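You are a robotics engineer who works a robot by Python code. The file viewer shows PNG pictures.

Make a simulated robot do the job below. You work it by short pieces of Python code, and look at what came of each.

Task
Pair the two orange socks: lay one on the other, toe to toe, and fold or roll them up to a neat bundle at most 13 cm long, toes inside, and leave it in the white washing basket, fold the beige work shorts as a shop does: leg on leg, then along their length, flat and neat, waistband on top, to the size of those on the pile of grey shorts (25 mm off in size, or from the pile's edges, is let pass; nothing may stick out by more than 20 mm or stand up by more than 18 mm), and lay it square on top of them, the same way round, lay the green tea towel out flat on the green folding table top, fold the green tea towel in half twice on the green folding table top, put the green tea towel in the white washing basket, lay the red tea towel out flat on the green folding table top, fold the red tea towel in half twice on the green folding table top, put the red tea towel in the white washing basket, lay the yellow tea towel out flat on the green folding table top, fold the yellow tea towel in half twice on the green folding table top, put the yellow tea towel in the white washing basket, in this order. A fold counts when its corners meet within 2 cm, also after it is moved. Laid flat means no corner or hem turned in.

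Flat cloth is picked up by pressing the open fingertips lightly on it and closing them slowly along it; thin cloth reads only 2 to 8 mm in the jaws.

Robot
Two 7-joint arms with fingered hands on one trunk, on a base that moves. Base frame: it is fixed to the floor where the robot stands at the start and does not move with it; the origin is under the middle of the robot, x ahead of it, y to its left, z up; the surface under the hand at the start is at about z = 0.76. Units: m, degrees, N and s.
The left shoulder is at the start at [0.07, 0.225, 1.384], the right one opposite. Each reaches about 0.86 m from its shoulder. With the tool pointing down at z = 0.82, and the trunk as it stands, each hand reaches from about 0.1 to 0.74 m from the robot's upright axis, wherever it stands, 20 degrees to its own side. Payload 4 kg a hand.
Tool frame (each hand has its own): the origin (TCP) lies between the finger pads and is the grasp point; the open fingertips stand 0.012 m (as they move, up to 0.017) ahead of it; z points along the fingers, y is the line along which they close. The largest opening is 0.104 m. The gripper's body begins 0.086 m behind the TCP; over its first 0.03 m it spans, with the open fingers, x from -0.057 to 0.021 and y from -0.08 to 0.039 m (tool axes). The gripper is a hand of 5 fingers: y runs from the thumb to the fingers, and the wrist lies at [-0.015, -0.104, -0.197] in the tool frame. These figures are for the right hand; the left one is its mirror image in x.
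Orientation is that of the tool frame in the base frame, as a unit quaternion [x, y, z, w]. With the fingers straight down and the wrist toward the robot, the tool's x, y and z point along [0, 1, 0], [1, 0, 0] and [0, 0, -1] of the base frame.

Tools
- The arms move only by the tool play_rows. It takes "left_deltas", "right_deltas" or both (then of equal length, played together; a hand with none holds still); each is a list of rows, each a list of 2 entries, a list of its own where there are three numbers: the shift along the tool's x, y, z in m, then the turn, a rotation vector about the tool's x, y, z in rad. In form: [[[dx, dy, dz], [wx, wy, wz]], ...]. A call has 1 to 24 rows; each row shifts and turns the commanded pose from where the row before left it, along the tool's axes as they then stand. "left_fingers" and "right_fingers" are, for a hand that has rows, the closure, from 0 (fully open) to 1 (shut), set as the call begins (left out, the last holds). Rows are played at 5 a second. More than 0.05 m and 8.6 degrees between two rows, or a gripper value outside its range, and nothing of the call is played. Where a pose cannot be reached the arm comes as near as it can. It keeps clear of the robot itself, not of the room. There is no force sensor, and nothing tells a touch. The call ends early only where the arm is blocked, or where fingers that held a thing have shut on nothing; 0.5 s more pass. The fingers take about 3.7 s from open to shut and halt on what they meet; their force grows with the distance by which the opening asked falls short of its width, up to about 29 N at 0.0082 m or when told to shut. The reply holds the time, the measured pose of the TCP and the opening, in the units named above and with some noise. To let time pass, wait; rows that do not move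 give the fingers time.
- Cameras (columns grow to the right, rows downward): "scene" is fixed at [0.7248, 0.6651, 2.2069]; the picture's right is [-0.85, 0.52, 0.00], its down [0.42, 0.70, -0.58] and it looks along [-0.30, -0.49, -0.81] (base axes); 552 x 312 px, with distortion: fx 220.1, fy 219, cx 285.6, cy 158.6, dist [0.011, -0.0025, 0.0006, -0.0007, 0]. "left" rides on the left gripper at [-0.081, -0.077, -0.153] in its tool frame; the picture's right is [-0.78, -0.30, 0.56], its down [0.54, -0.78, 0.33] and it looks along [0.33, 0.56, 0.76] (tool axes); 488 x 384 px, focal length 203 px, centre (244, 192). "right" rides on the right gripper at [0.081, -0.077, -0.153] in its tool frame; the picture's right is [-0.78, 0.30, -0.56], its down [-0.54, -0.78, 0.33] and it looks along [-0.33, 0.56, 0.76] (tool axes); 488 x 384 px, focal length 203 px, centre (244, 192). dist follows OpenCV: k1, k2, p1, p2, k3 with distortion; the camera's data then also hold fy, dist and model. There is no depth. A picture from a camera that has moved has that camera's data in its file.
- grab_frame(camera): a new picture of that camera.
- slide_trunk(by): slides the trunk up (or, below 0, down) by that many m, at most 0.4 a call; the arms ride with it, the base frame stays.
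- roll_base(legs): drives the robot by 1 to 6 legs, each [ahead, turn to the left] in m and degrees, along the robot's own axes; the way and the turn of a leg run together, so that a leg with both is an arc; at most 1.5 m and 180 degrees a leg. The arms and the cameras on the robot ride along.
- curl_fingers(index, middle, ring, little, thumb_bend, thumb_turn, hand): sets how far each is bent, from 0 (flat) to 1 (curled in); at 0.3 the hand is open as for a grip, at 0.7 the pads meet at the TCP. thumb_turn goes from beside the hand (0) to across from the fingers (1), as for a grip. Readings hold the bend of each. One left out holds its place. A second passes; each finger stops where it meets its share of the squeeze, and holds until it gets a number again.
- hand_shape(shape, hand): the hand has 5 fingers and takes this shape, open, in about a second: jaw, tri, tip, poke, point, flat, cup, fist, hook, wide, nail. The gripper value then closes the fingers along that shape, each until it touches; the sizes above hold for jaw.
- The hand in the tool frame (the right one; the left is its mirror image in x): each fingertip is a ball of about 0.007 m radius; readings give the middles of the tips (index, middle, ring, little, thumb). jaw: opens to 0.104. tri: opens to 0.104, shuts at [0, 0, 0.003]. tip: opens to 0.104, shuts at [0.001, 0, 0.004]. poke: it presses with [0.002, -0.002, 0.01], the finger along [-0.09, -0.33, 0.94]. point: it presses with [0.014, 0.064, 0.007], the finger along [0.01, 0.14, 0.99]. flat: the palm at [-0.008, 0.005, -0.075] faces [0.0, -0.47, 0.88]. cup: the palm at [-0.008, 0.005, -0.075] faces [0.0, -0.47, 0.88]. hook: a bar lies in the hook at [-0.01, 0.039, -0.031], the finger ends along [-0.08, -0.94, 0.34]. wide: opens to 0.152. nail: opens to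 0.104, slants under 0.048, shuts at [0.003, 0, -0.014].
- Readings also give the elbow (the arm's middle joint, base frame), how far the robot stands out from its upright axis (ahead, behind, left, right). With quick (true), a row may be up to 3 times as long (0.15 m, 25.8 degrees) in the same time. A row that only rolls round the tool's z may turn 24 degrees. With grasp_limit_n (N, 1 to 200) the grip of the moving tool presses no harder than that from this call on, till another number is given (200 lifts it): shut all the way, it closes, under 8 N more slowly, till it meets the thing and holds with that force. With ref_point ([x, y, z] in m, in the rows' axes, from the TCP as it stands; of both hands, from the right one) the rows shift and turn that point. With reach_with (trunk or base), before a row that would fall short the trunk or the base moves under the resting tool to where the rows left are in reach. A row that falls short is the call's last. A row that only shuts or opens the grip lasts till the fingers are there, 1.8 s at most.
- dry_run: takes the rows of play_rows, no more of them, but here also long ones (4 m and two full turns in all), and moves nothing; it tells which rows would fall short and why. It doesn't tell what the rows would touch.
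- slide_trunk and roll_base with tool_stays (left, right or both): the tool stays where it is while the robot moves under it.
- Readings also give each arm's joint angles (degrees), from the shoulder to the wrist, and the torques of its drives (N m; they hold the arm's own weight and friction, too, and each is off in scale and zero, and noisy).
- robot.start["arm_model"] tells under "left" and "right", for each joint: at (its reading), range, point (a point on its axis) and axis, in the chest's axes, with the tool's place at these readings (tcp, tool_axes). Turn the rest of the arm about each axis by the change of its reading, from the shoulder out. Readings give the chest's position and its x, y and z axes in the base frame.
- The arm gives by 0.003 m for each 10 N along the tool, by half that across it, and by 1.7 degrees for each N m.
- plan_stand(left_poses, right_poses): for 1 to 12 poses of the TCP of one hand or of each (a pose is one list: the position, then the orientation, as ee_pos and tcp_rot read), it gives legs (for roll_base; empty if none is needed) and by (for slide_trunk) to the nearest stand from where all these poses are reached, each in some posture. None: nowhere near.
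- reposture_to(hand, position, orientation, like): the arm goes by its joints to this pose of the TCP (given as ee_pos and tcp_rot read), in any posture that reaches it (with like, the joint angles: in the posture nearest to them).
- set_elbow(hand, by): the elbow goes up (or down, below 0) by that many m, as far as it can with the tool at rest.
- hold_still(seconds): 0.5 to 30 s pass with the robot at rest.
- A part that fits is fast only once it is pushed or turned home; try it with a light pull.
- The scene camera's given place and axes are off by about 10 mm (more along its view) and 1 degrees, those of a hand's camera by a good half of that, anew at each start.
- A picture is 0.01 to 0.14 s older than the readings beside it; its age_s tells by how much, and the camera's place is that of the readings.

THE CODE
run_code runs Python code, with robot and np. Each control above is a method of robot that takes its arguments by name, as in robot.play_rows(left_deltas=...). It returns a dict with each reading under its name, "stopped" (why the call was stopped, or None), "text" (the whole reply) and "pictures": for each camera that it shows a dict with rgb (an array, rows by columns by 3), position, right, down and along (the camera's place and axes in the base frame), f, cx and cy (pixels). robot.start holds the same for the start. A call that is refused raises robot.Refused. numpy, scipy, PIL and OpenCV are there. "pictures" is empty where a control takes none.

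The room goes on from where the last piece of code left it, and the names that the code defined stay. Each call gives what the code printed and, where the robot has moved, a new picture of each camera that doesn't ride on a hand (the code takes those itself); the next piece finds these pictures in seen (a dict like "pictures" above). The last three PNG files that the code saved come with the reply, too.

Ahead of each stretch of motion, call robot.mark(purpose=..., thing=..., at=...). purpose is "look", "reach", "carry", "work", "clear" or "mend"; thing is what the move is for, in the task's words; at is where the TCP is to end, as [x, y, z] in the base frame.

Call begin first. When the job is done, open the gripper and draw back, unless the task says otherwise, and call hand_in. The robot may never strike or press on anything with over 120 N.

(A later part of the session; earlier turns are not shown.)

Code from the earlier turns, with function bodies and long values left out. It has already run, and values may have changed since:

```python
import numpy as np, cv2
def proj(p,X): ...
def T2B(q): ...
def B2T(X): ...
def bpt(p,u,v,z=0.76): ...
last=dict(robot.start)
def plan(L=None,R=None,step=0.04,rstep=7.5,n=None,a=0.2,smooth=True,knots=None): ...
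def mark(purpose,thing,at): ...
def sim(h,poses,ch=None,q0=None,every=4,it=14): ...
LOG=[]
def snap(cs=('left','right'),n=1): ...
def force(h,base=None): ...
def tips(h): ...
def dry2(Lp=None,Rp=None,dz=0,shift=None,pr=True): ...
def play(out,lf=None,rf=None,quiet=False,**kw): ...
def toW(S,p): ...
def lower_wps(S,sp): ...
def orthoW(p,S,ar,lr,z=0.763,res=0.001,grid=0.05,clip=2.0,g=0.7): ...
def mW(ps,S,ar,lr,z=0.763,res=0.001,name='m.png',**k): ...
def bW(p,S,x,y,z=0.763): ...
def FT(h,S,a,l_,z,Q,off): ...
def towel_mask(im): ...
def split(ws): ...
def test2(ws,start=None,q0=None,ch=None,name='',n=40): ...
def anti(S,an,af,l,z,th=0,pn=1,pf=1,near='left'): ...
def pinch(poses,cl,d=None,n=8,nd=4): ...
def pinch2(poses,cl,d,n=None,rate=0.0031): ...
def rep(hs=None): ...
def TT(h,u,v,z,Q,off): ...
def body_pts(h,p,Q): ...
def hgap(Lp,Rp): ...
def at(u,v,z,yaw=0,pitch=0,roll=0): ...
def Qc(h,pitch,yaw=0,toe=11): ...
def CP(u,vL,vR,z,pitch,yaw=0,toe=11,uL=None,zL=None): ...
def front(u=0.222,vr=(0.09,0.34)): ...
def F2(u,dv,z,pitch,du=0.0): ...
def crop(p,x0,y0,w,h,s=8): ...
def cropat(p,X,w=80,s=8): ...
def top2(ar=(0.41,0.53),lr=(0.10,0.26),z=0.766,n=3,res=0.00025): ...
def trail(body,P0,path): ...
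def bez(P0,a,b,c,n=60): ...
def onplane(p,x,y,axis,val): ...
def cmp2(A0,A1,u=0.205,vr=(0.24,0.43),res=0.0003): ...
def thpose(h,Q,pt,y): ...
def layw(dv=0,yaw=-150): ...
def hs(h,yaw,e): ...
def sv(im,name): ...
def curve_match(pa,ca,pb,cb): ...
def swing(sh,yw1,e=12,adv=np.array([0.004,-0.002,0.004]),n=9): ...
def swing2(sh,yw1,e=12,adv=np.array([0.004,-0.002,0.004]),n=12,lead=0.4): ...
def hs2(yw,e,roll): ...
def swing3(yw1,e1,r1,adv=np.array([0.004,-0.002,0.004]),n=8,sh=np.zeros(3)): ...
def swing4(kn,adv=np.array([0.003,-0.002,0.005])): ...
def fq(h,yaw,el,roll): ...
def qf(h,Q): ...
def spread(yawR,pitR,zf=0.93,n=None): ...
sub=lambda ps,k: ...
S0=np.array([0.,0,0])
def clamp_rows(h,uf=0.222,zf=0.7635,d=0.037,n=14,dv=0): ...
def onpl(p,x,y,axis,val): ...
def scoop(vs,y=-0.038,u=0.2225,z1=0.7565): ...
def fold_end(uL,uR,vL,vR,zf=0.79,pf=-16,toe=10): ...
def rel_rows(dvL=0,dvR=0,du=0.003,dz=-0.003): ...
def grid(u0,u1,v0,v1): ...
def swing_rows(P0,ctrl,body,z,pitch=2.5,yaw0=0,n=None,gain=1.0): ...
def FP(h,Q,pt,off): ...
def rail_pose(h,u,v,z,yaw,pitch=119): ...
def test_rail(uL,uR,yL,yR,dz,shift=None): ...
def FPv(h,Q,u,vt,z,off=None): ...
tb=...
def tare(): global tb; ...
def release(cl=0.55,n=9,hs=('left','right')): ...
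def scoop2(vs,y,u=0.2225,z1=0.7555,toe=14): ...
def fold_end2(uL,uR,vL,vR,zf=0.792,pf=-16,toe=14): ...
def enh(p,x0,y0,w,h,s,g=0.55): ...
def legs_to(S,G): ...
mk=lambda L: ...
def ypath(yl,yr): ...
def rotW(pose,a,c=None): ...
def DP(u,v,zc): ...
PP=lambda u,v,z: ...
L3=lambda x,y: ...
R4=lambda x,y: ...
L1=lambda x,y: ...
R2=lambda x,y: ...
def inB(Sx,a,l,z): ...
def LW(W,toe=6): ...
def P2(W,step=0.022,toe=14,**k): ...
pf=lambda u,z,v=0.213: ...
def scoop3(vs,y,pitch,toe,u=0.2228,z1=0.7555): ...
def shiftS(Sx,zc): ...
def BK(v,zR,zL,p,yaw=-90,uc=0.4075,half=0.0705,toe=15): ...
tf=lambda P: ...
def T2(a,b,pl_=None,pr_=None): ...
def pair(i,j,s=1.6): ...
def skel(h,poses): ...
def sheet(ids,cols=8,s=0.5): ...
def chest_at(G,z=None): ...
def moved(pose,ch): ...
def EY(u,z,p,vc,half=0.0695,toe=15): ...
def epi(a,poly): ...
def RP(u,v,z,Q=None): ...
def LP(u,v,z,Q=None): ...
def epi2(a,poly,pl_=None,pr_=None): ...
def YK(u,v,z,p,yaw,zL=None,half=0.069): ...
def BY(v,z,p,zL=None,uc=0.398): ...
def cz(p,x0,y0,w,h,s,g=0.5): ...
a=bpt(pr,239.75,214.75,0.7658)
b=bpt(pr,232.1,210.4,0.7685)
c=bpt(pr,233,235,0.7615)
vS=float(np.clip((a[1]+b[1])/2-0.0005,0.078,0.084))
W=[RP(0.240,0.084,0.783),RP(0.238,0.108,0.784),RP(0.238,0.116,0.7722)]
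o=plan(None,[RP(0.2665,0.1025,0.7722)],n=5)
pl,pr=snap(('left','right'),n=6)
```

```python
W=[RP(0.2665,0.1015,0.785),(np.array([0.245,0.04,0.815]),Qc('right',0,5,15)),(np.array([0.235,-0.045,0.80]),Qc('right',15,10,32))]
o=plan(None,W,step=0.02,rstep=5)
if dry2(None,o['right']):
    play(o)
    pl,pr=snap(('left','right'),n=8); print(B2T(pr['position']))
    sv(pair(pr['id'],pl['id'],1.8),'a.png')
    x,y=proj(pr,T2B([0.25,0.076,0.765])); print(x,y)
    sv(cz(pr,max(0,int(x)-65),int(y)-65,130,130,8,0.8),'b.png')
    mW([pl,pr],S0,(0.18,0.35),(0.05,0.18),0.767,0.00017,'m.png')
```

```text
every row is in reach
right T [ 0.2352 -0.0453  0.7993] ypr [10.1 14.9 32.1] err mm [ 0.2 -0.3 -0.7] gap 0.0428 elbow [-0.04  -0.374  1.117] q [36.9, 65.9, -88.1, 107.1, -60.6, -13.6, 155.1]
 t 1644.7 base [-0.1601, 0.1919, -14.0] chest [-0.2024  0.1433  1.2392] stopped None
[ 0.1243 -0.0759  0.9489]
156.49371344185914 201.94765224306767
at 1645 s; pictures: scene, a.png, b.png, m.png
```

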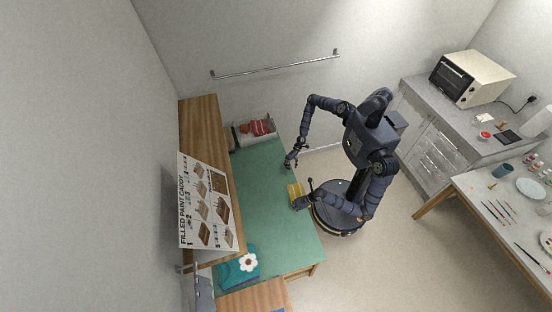

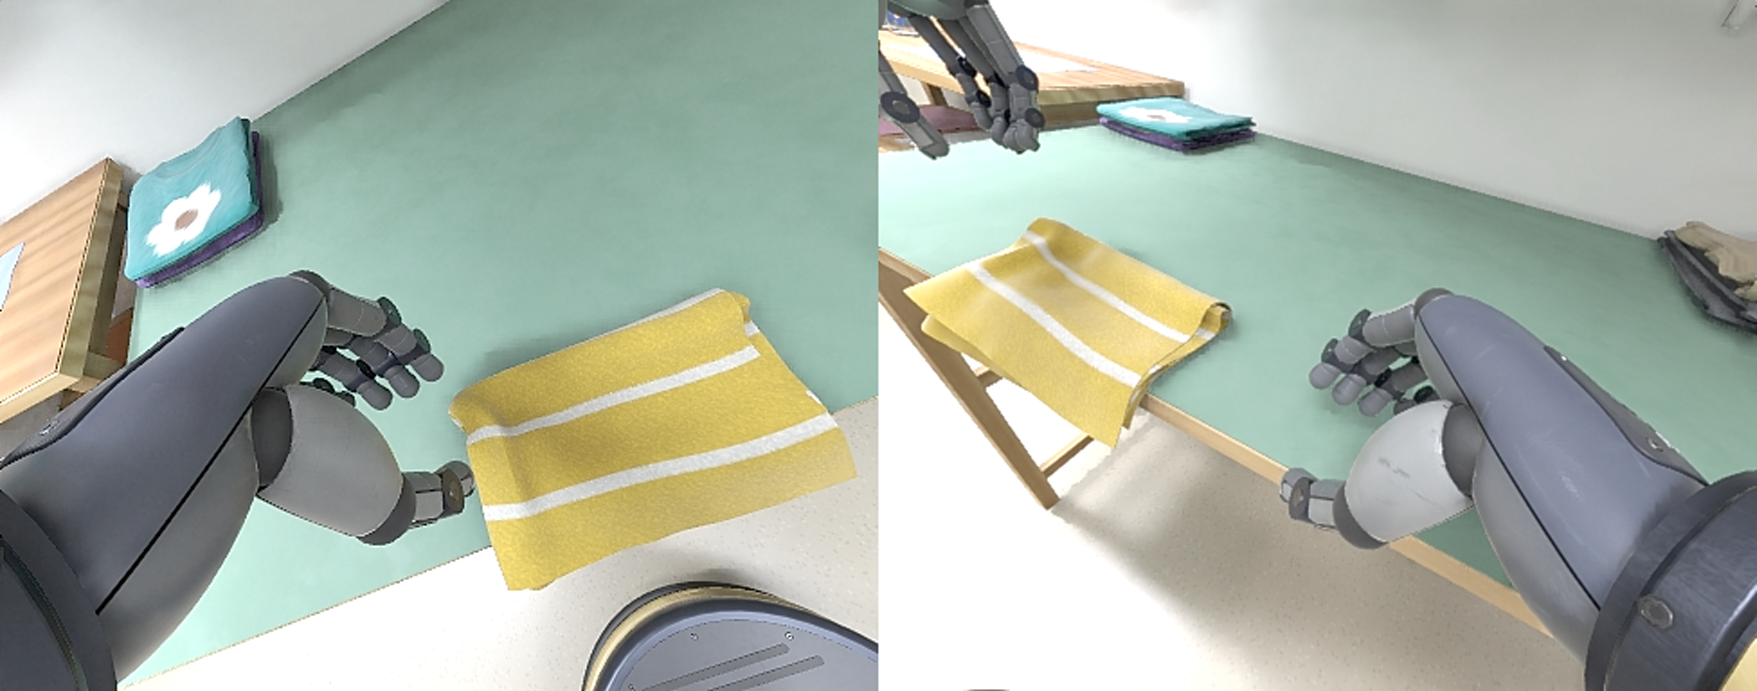

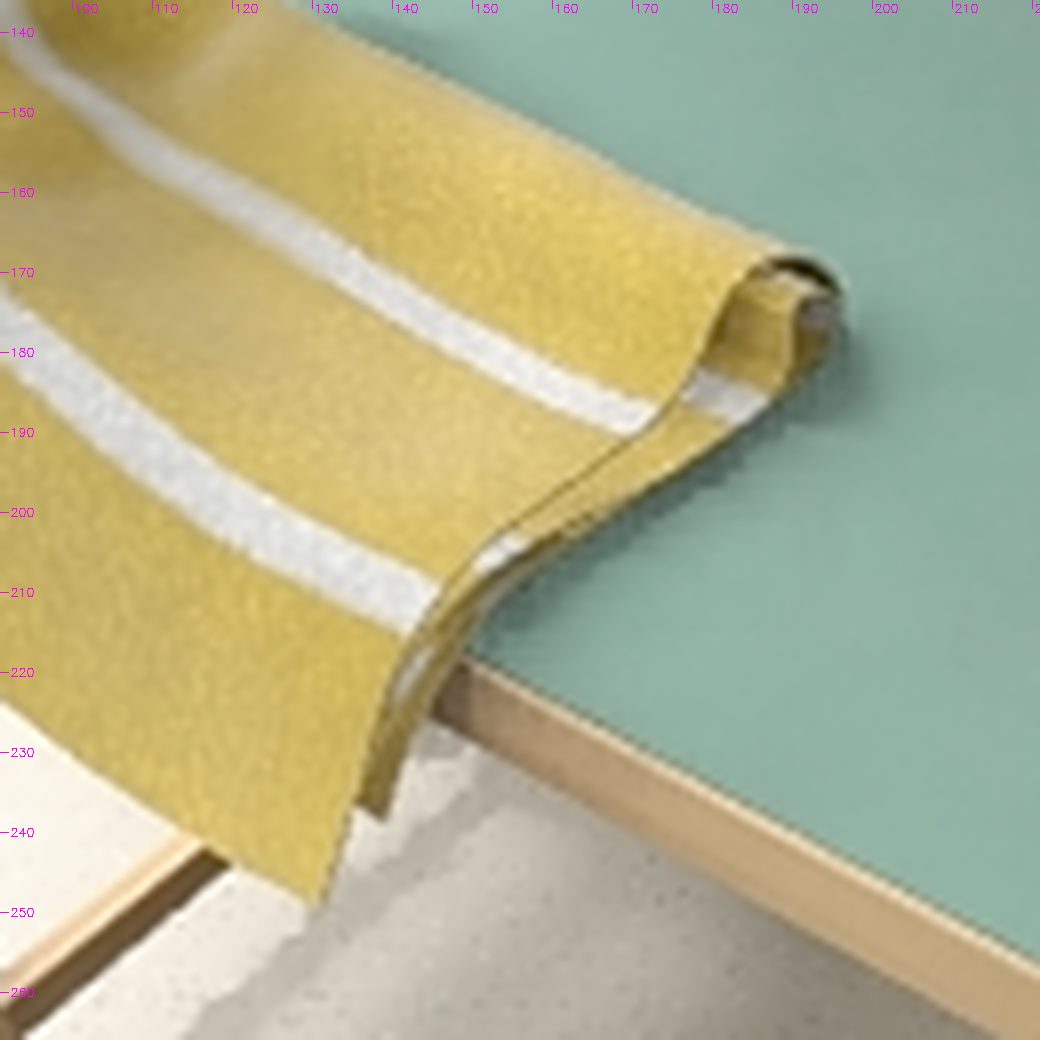

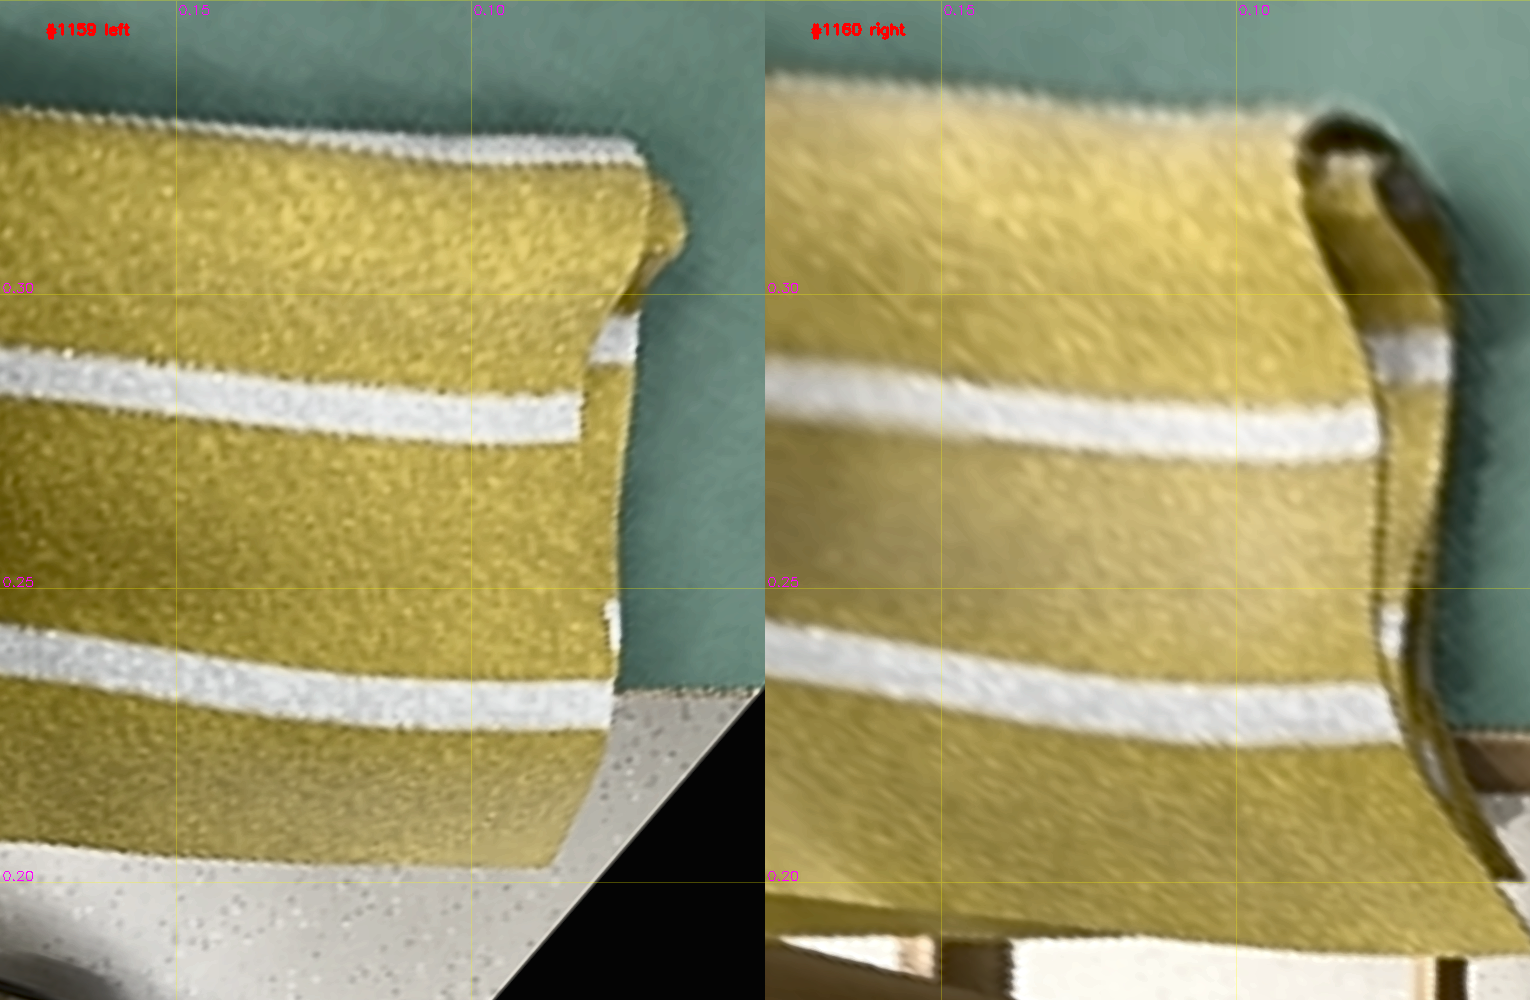

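```python
for nm,x,y in [('L4s1',144.5,212),('L3s1',154.3,205.8),('L2s1',143.2,220),('L1tip',139.3,238.6),('L4tip',131,249.5),('edge',149,217.3),('L3s2',184.8,187.3),('L4s2',171.5,187.8)]:
    print(nm,[onpl(pr,x,y,1,v).round(4)[[0,2]] for v in (0.074,0.077,0.080)])
print('L4tip',T2((476,265),(131,249.5)))
sv(np.hstack([cz(pr,0,110,110,110,8,0.8),cz(pl,235,225,110,110,8,0.8)]),'a.png')
```

```text
L4s1 [array([0.2298, 0.7664]), array([0.2319, 0.7628]), array([0.234 , 0.7591])]
L3s1 [array([0.2442, 0.7643]), array([0.2466, 0.7606]), array([0.249 , 0.7569])]
L2s1 [array([0.2256, 0.7567]), array([0.2277, 0.7528]), array([0.2297, 0.749 ])]
L1tip [array([0.2145, 0.734 ]), array([0.2163, 0.7297]), array([0.2181, 0.7254])]
L4tip [array([0.2012, 0.7286]), array([0.2028, 0.7242]), array([0.2043, 0.7198])]
edge [array([0.2337, 0.7537]), array([0.2359, 0.7498]), array([0.2381, 0.7459])]
L3s2 [array([0.3003, 0.7547]), array([0.3038, 0.7508]), array([0.3074, 0.7469])]
L4s2 [array([0.275 , 0.7713]), array([0.278 , 0.7677]), array([0.2811, 0.7641])]
L4tip (array([0.199 , 0.0698, 0.7348]), array([0.0001, 0.0001]))
at 1645 s; pictures: a.png
```

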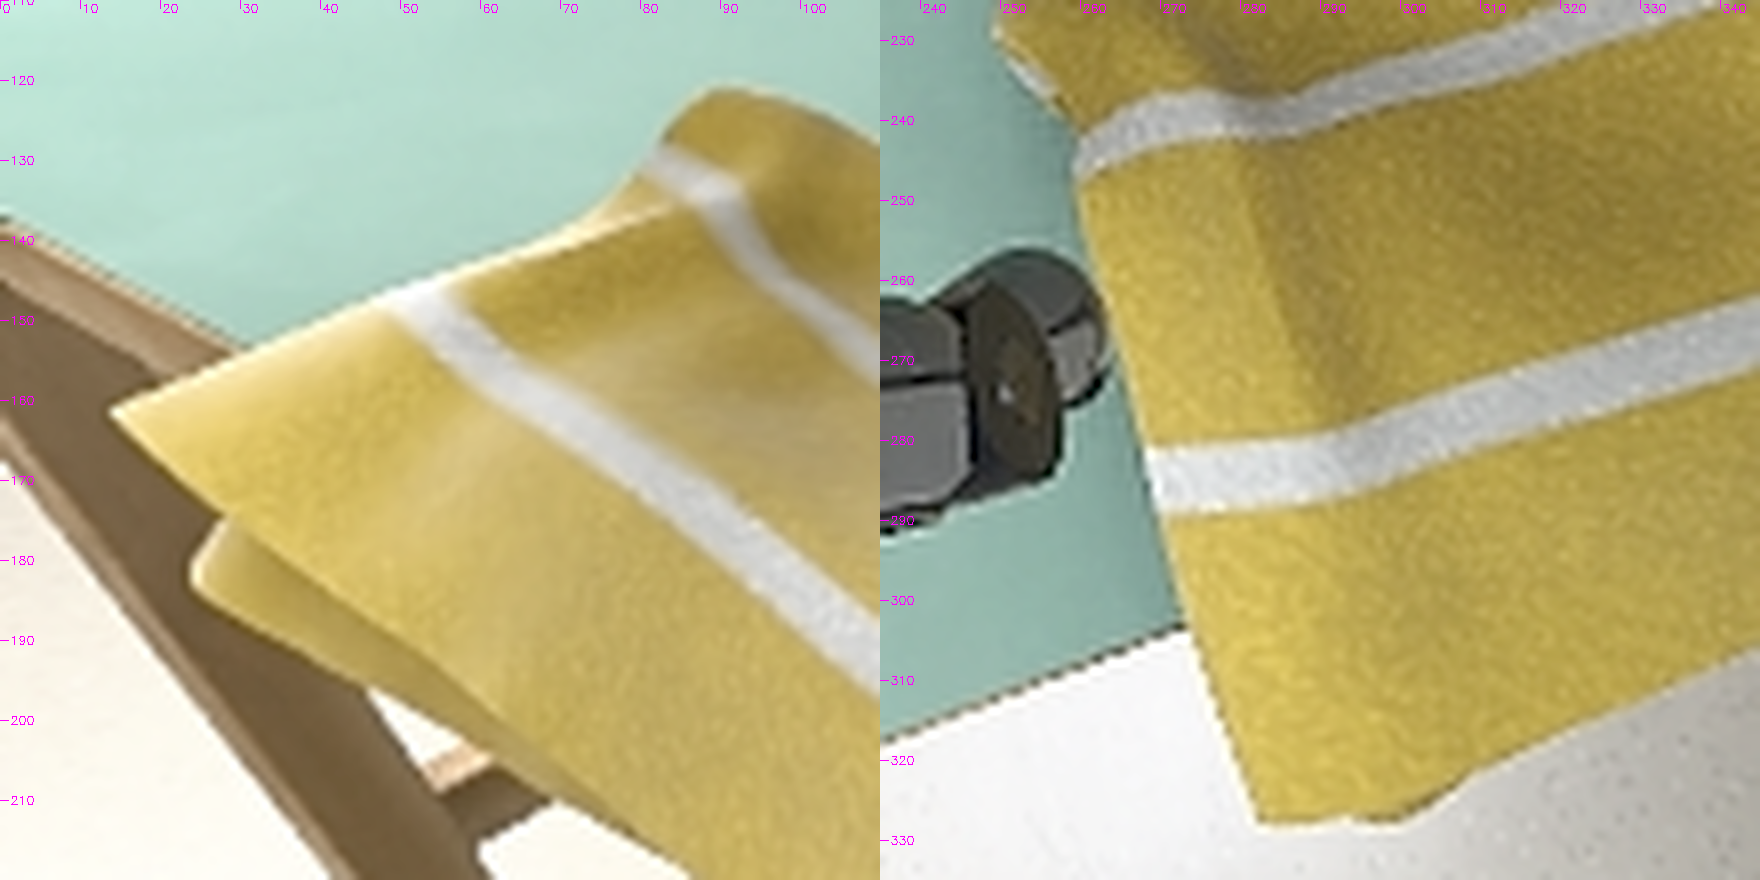

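```python
print(np.array(last['left_fingertips']))
Ql=Qc('left',-16,0,-2); offL=np.array([-0.0058,0.0275,0.0035])
W=[LP(0.265,0.17,0.825,Qc('left',-12,0,5)),LP(0.243,0.108,0.787),LP(0.240,0.100,0.7695)]
o=plan(W,None,step=0.018,rstep=5)
tare()
if dry2(o['left'],None):
    mark('mend','yellow tea towel',W[-1][0])
    play(o,quiet=True); print(tips('left')[:3].round(4),force('left',tb['left']).round(1))
    p0=snap(('right',),n=8)[0]
    o=plan([LP(0.2505,0.100,0.7695)],None,n=5); play(o,quiet=True)
    print(tips('left')[:3].round(4),force('left',tb['left']).round(1))
    pl,pr=snap(('left','right'),n=8)
    sv(np.hstack([cz(p,120,160,85,100,10,0.8) for p in (p0,pr)]),'a.png')
```

```text
[[-0.0062  0.0274  0.0043]
 [ 0.0114  0.0283  0.0042]
 [ 0.0283  0.0274 -0.0005]
 [ 0.0426  0.0308 -0.0126]
 [-0.0004 -0.0293  0.0032]]
   every row is in reach
[[0.2411 0.0998 0.7708]
 [0.2423 0.1173 0.7706]
 [0.2428 0.134  0.7759]] [  0.5 -11.2  -3.8]
[[0.2505 0.0995 0.7696]
 [0.2508 0.1167 0.7705]
 [0.2513 0.1334 0.7758]] [  4.8 -10.8  -5. ]
at 1650 s; pictures: scene, a.png
```

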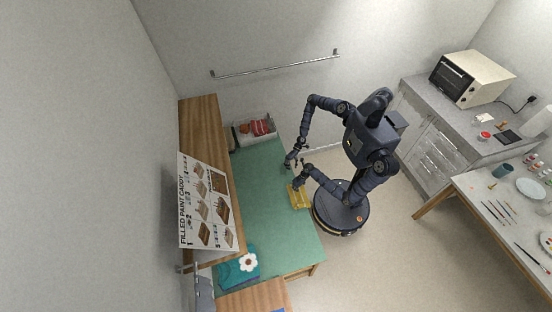

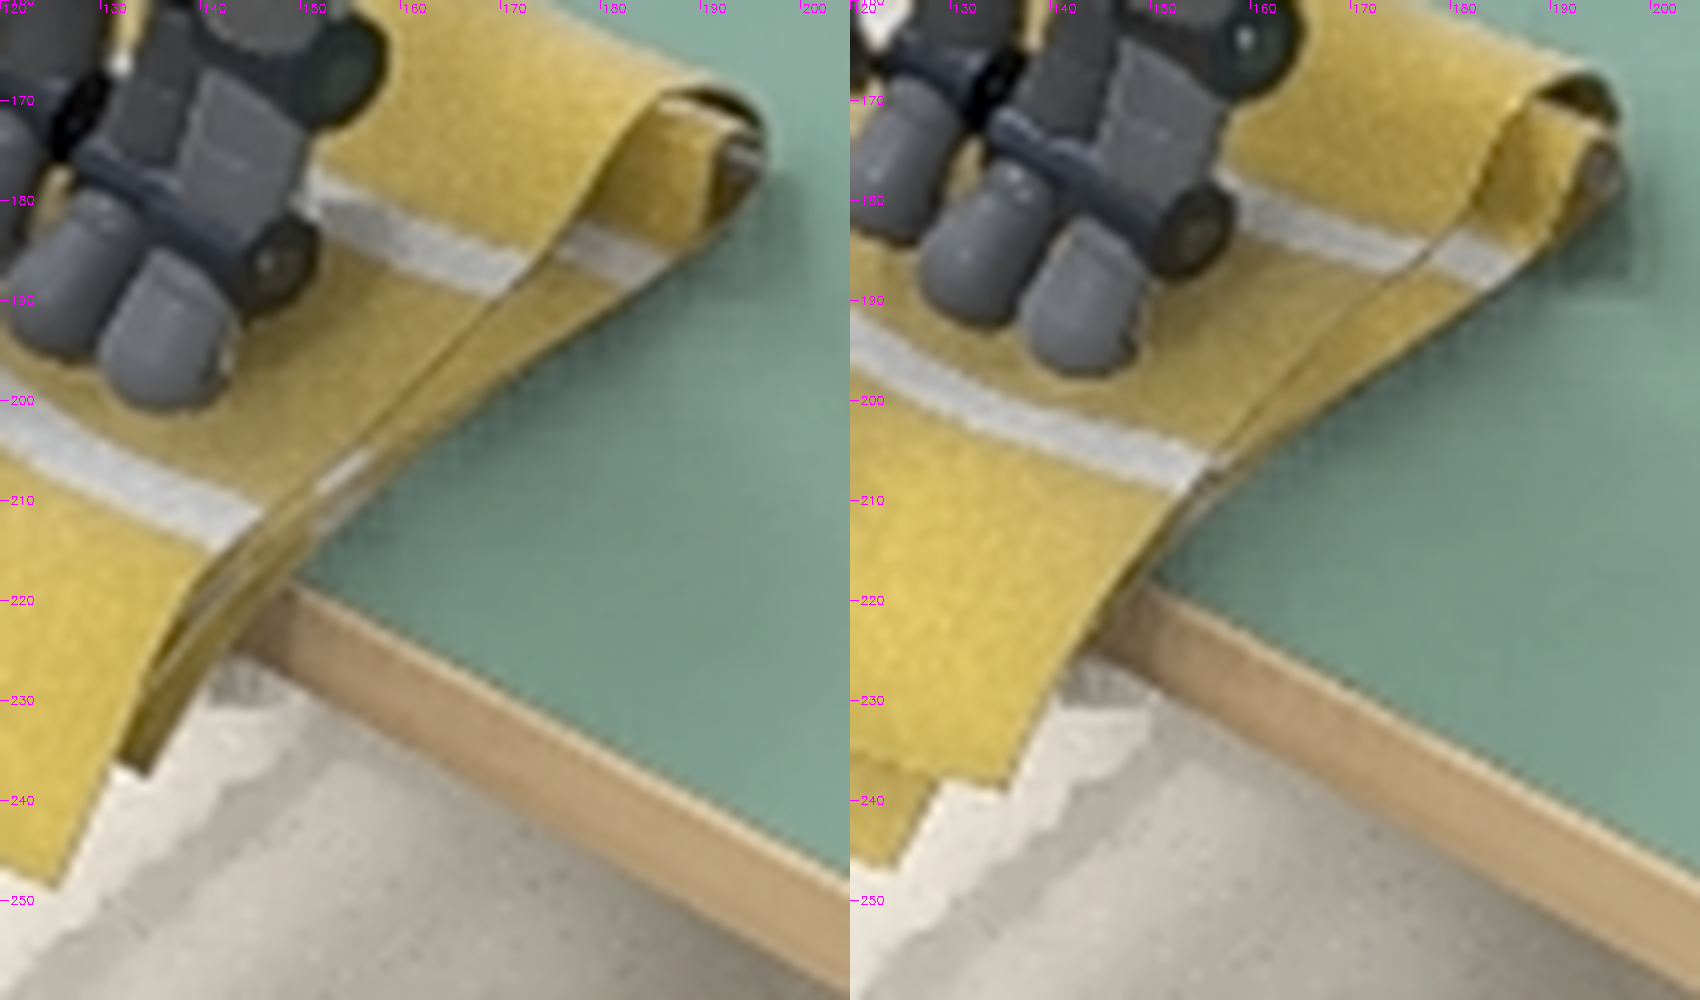

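```python
o=plan([LP(0.2435,0.1075,0.7708)],None,n=4); play(o,quiet=True)
Qp=Qc('left',-16,0,33); offP=np.array([0.0283,0.0274,-0.0005])
pin=FP('left',Qp,[0.262,0.222,0.7675],offP)
WL=[LP(0.2435,0.109,0.787),FP('left',Qc('left',-16,0,18),[0.255,0.19,0.805],offP),FP('left',Qp,[0.262,0.222,0.786],offP)]
WR=[(np.array([0.24,-0.03,0.81]),Qc('right',8,7,26)),(np.array([0.245,0.02,0.812]),Qc('right',-6,2,12)),RP(0.279,0.078,0.781)]
o=plan(WL,WR,step=0.016,rstep=5)
def camp(h,pq): return pq[0]+pq[1]@np.array([0.081 if h=='right' else -0.081,-0.077,-0.153])
print([round(float(np.linalg.norm(camp('left',a)-camp('right',b))),3) for a,b in zip(o['left'],o['right'])], np.linalg.norm(camp('left',pin)-camp('right',RP(0.265,0.078,0.77))))
ok=dry2(o['left'],o['right'])
```

```text
[0.12, 0.11, 0.103, 0.098, 0.095, 0.091, 0.087, 0.081, 0.076, 0.071, 0.068, 0.067, 0.067] 0.06268812097843765
   every row is in reach
at 1651 s; pictures: scene
```

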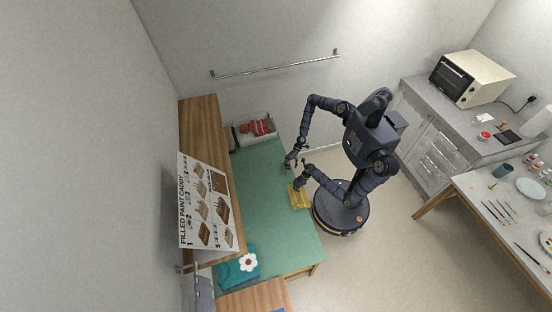

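```python
print(hgap(o['left'],o['right']))
mark('mend','yellow tea towel',WR[-1][0])
play(o)
pl,pr=snap(('left','right'),n=6)
print(tips('left').round(4)); print(tips('right').round(4))
sv(pair(pr['id'],pl['id'],1.8),'a.png')
mW([pl,pr],S0,(0.18,0.35),(0.05,0.18),0.767,0.00017,'m.png')
```

```text
0.03111065040417904
left T [0.2403 0.1981 0.8076] ypr [ -0.  -16.2 -32.7] err mm [ 0.5  0.1 -0.4] gap 0.0412 elbow [-0.071  0.488  0.937] q [8.4, 23.0, -30.4, 108.4, 32.5, -68.0, 50.0]
right T [0.2537 0.0715 0.7917] ypr [  0.  -15.7  -1.9] err mm [ 0.1 -0.8 -0.4] gap 0.0428 elbow [ 0.177 -0.188  1.191] q [83.1, 21.7, -124.8, 102.1, 48.2, -58.8, 100.7]
 t 1655.0 base [-0.1601, 0.1919, -14.0] chest [-0.2023  0.1434  1.2392] stopped None
[[0.2669 0.1909 0.8   ]
 [0.2648 0.2054 0.7904]
 [0.2625 0.2222 0.7857]
 [0.2665 0.2407 0.7871]
 [0.2115 0.1961 0.8134]]
[[0.2792 0.0777 0.7798]
 [0.2792 0.0591 0.7806]
 [0.2814 0.0443 0.7856]
 [0.2863 0.0299 0.796 ]
 [0.2242 0.0712 0.7971]]
at 1655 s; pictures: scene, a.png, m.png
```

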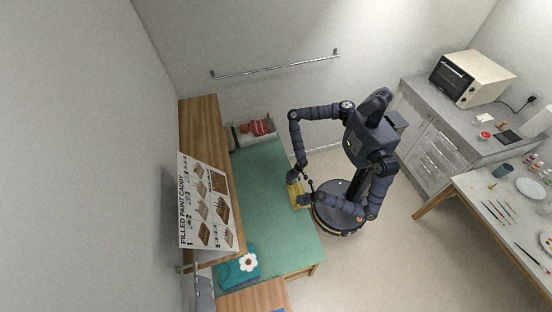

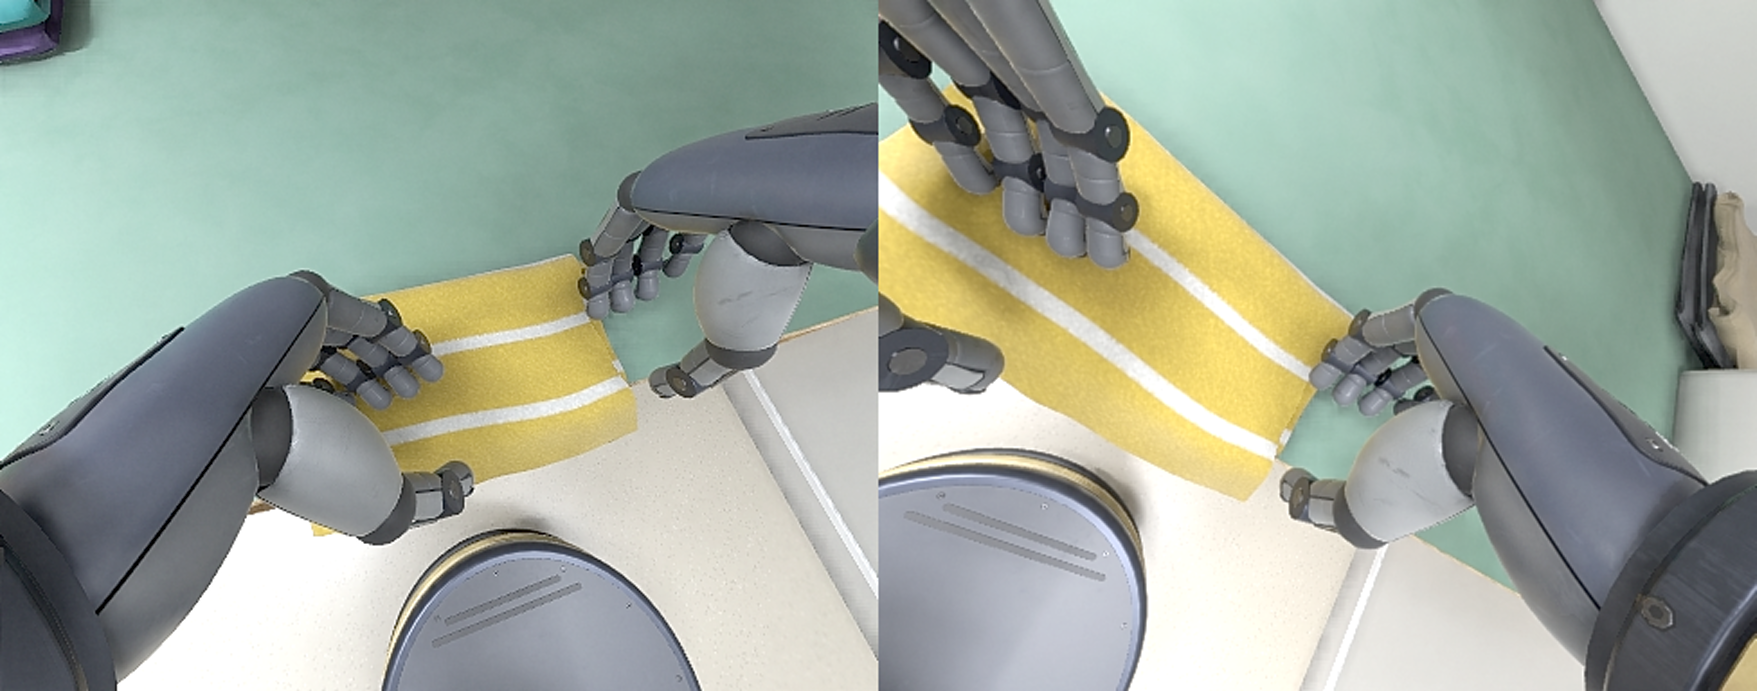

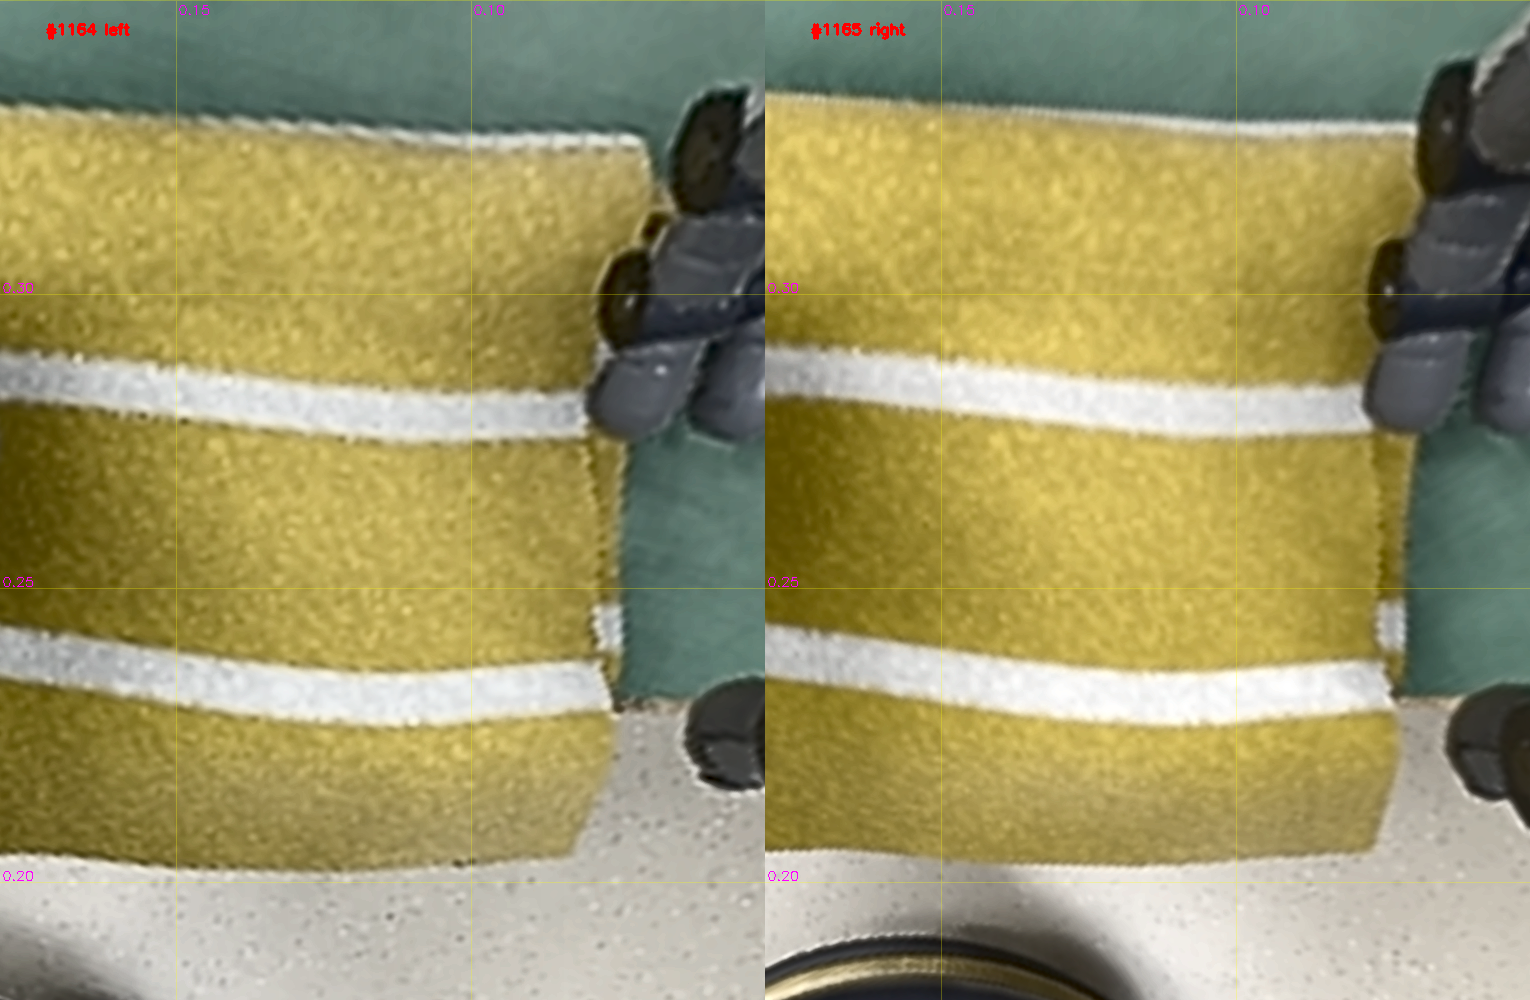

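```python
tare()
o=plan([pin],[RP(0.280,0.0752,0.7712)],n=4); play(o,quiet=True)
print(tips('left')[2:4].round(4),force('left',tb['left']).round(1),tips('right')[:2].round(4),force('right',tb['right']).round(1))
o=plan(None,[RP(0.266,0.0755,0.7708)],n=6); play(o,quiet=True)
print(tips('right')[:2].round(4),force('right',tb['right']).round(1))
pl,pr=snap(('left','right'),n=6)
mW([pl,pr],S0,(0.18,0.35),(0.05,0.18),0.767,0.00017,'m.png')
```

```text
[[0.264  0.2201 0.7697]
 [0.2673 0.2401 0.7709]] [-0.1 -1.  -4.4] [[0.28   0.075  0.7707]
 [0.28   0.0563 0.7714]] [-0.5 -0.3 -1.7]
[[0.2658 0.0748 0.7705]
 [0.2658 0.0561 0.7713]] [-2.8  0.1 -1.8]
at 1658 s; pictures: scene, m.png
```

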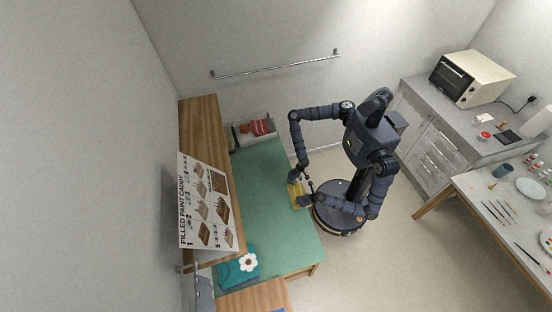

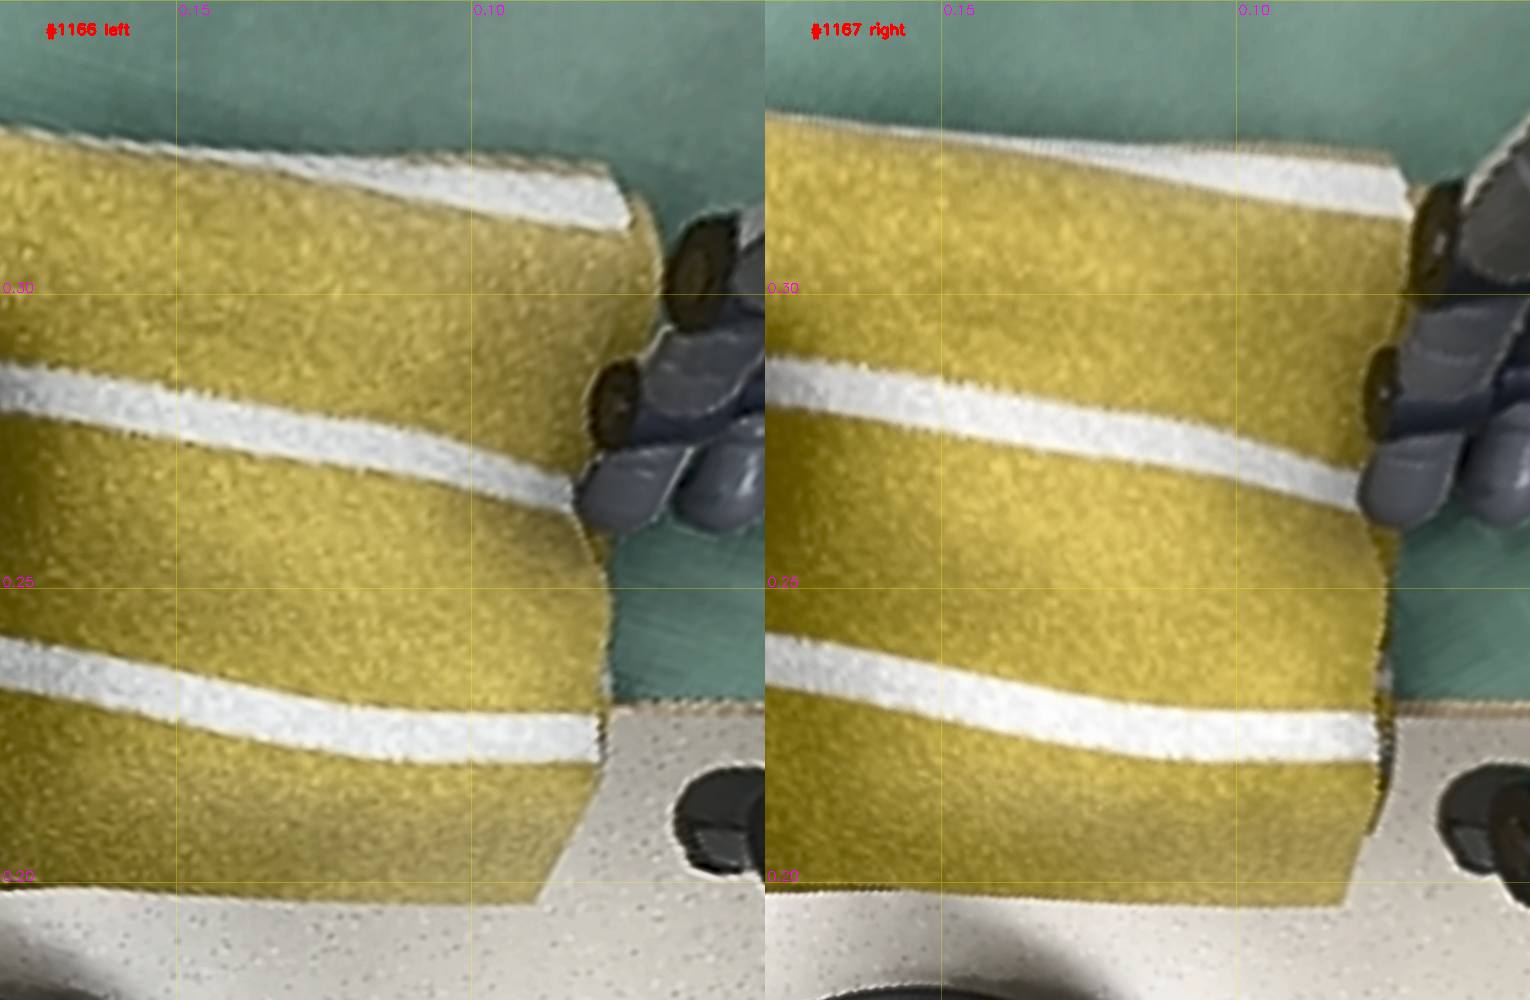

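```python
WR=[RP(0.266,0.072,0.783),(np.array([0.24,0.02,0.812]),Qc('right',0,5,15)),(np.array([0.235,-0.045,0.80]),Qc('right',15,10,32))]
WL=[FP('left',Qp,[0.262,0.222,0.785],offP),(np.array([0.235,0.22,0.825]),Qc('left',-5,0,25)),(np.array([0.225,0.24,0.835]),Qc('left',12,0,15))]
o=plan(WL,WR,step=0.02,rstep=5)
if dry2(o['left'],o['right']):
    play(o)
    pl,pr=snap(('left','right'),n=10)
    sv(pair(pr['id'],pl['id'],1.8),'a.png')
    sv(np.hstack([cz(p,120,160,85,100,10,0.8) for p in (LOG[1160],pr)]),'b.png')
```

```text
every row is in reach
left T [0.2255 0.2398 0.8351] ypr [ -0.1  12.2 -15.1] err mm [ 0.5 -0.2  0.1] gap 0.041 elbow [-0.144  0.51   0.941] q [-5.2, 27.5, -33.6, 124.9, -5.2, -58.4, 51.2]
right T [ 0.2348 -0.0467  0.7992] ypr [ 9.8 14.8 32.1] err mm [-0.2 -1.7 -0.8] gap 0.0418 elbow [-0.037 -0.375  1.121] q [39.1, 66.1, -91.0, 107.1, -61.8, -14.6, 157.1]
 t 1661.4 base [-0.1601, 0.1919, -14.0] chest [-0.2023  0.1434  1.2392] stopped None
at 1661 s; pictures: scene, a.png, b.png
```

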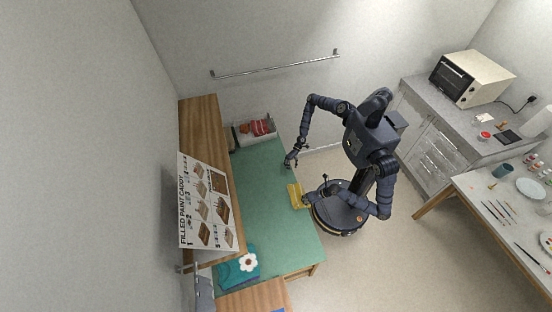

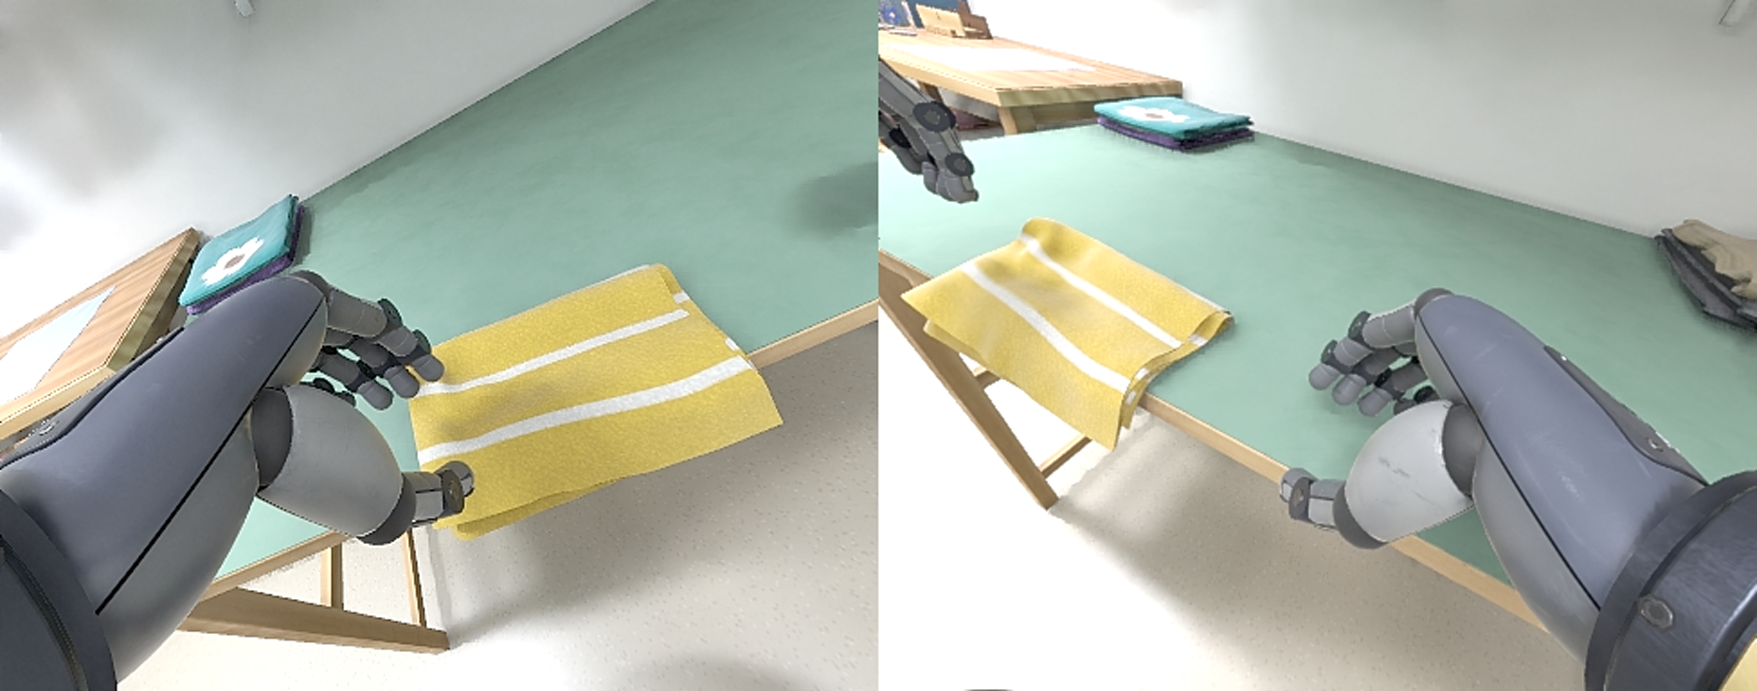

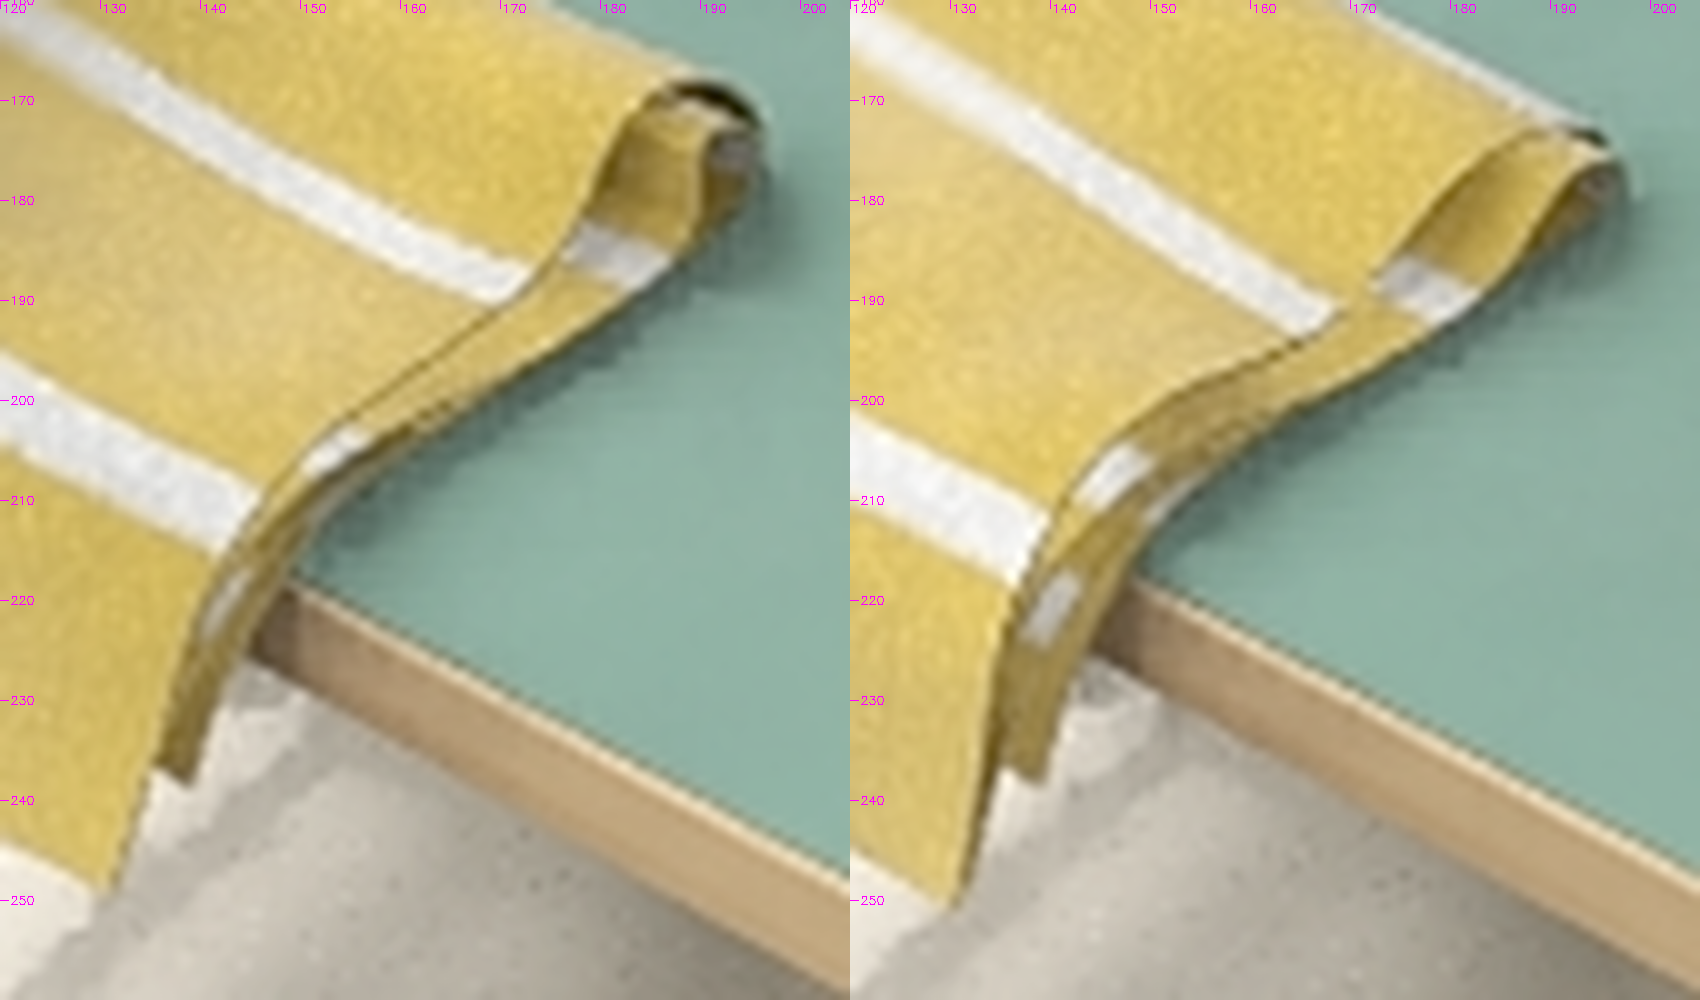

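```python
WR=[(np.array([0.26,-0.14,0.86]),Qc('right',10,-18,22)),(np.array([0.30,-0.33,0.905]),Qc('right',0,-62,12)),(np.array([0.315,-0.485,0.88]),Qc('right',-8,-90,8))]
o=plan(None,WR,step=0.04,rstep=7.5)
print(len(o['right'])); sim('right',o['right'],every=3); dry2(None,o['right'])
```

```text
19
0 [ 0.24 -0.05  0.8 ] [ 9. 15. 32.] err 0.000 [ 33.  66. -83. 108. -53. -13. 147.] elb [-0.05 -0.38  1.11] wr [ 0.11 -0.19  0.93]
3 [ 0.25 -0.09  0.83] [-3. 12. 28.] err 0.000 [ 33.  72. -80. 117. -21. -26. 122.] elb [-0.06 -0.39  1.14] wr [ 0.1  -0.18  0.97]
6 [ 0.26 -0.15  0.87] [-22.   9.  21.] err 0.000 [ 33.  76. -73. 123.  -0. -46. 114.] elb [-0.07 -0.4   1.16] wr [ 0.11 -0.19  1.03]
9 [ 0.28 -0.24  0.89] [-42.   4.  17.] err 0.000 [ 36.  78. -65. 120.  20. -59. 111.] elb [-0.08 -0.4   1.18] wr [ 0.15 -0.21  1.07]
12 [ 0.3  -0.33  0.9 ] [-62.   0.  12.] err 0.000 [ 40.  77. -59. 108.  34. -71. 108.] elb [-0.07 -0.4   1.18] wr [ 0.2  -0.26  1.09]
15 [ 0.31 -0.44  0.89] [-82.  -6.  10.] err 0.000 [ 43.  73. -56.  86.  45. -73. 104.] elb [-0.05 -0.39  1.16] wr [ 0.25 -0.36  1.09]
18 [ 0.32 -0.48  0.88] [-90.  -8.   8.] err 0.000 [ 45.  69. -55.  72.  48. -73. 100.] elb [-0.03 -0.38  1.15] wr [ 0.27 -0.41  1.09]
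   every row is in reach
at 1661 s; pictures: scene
```

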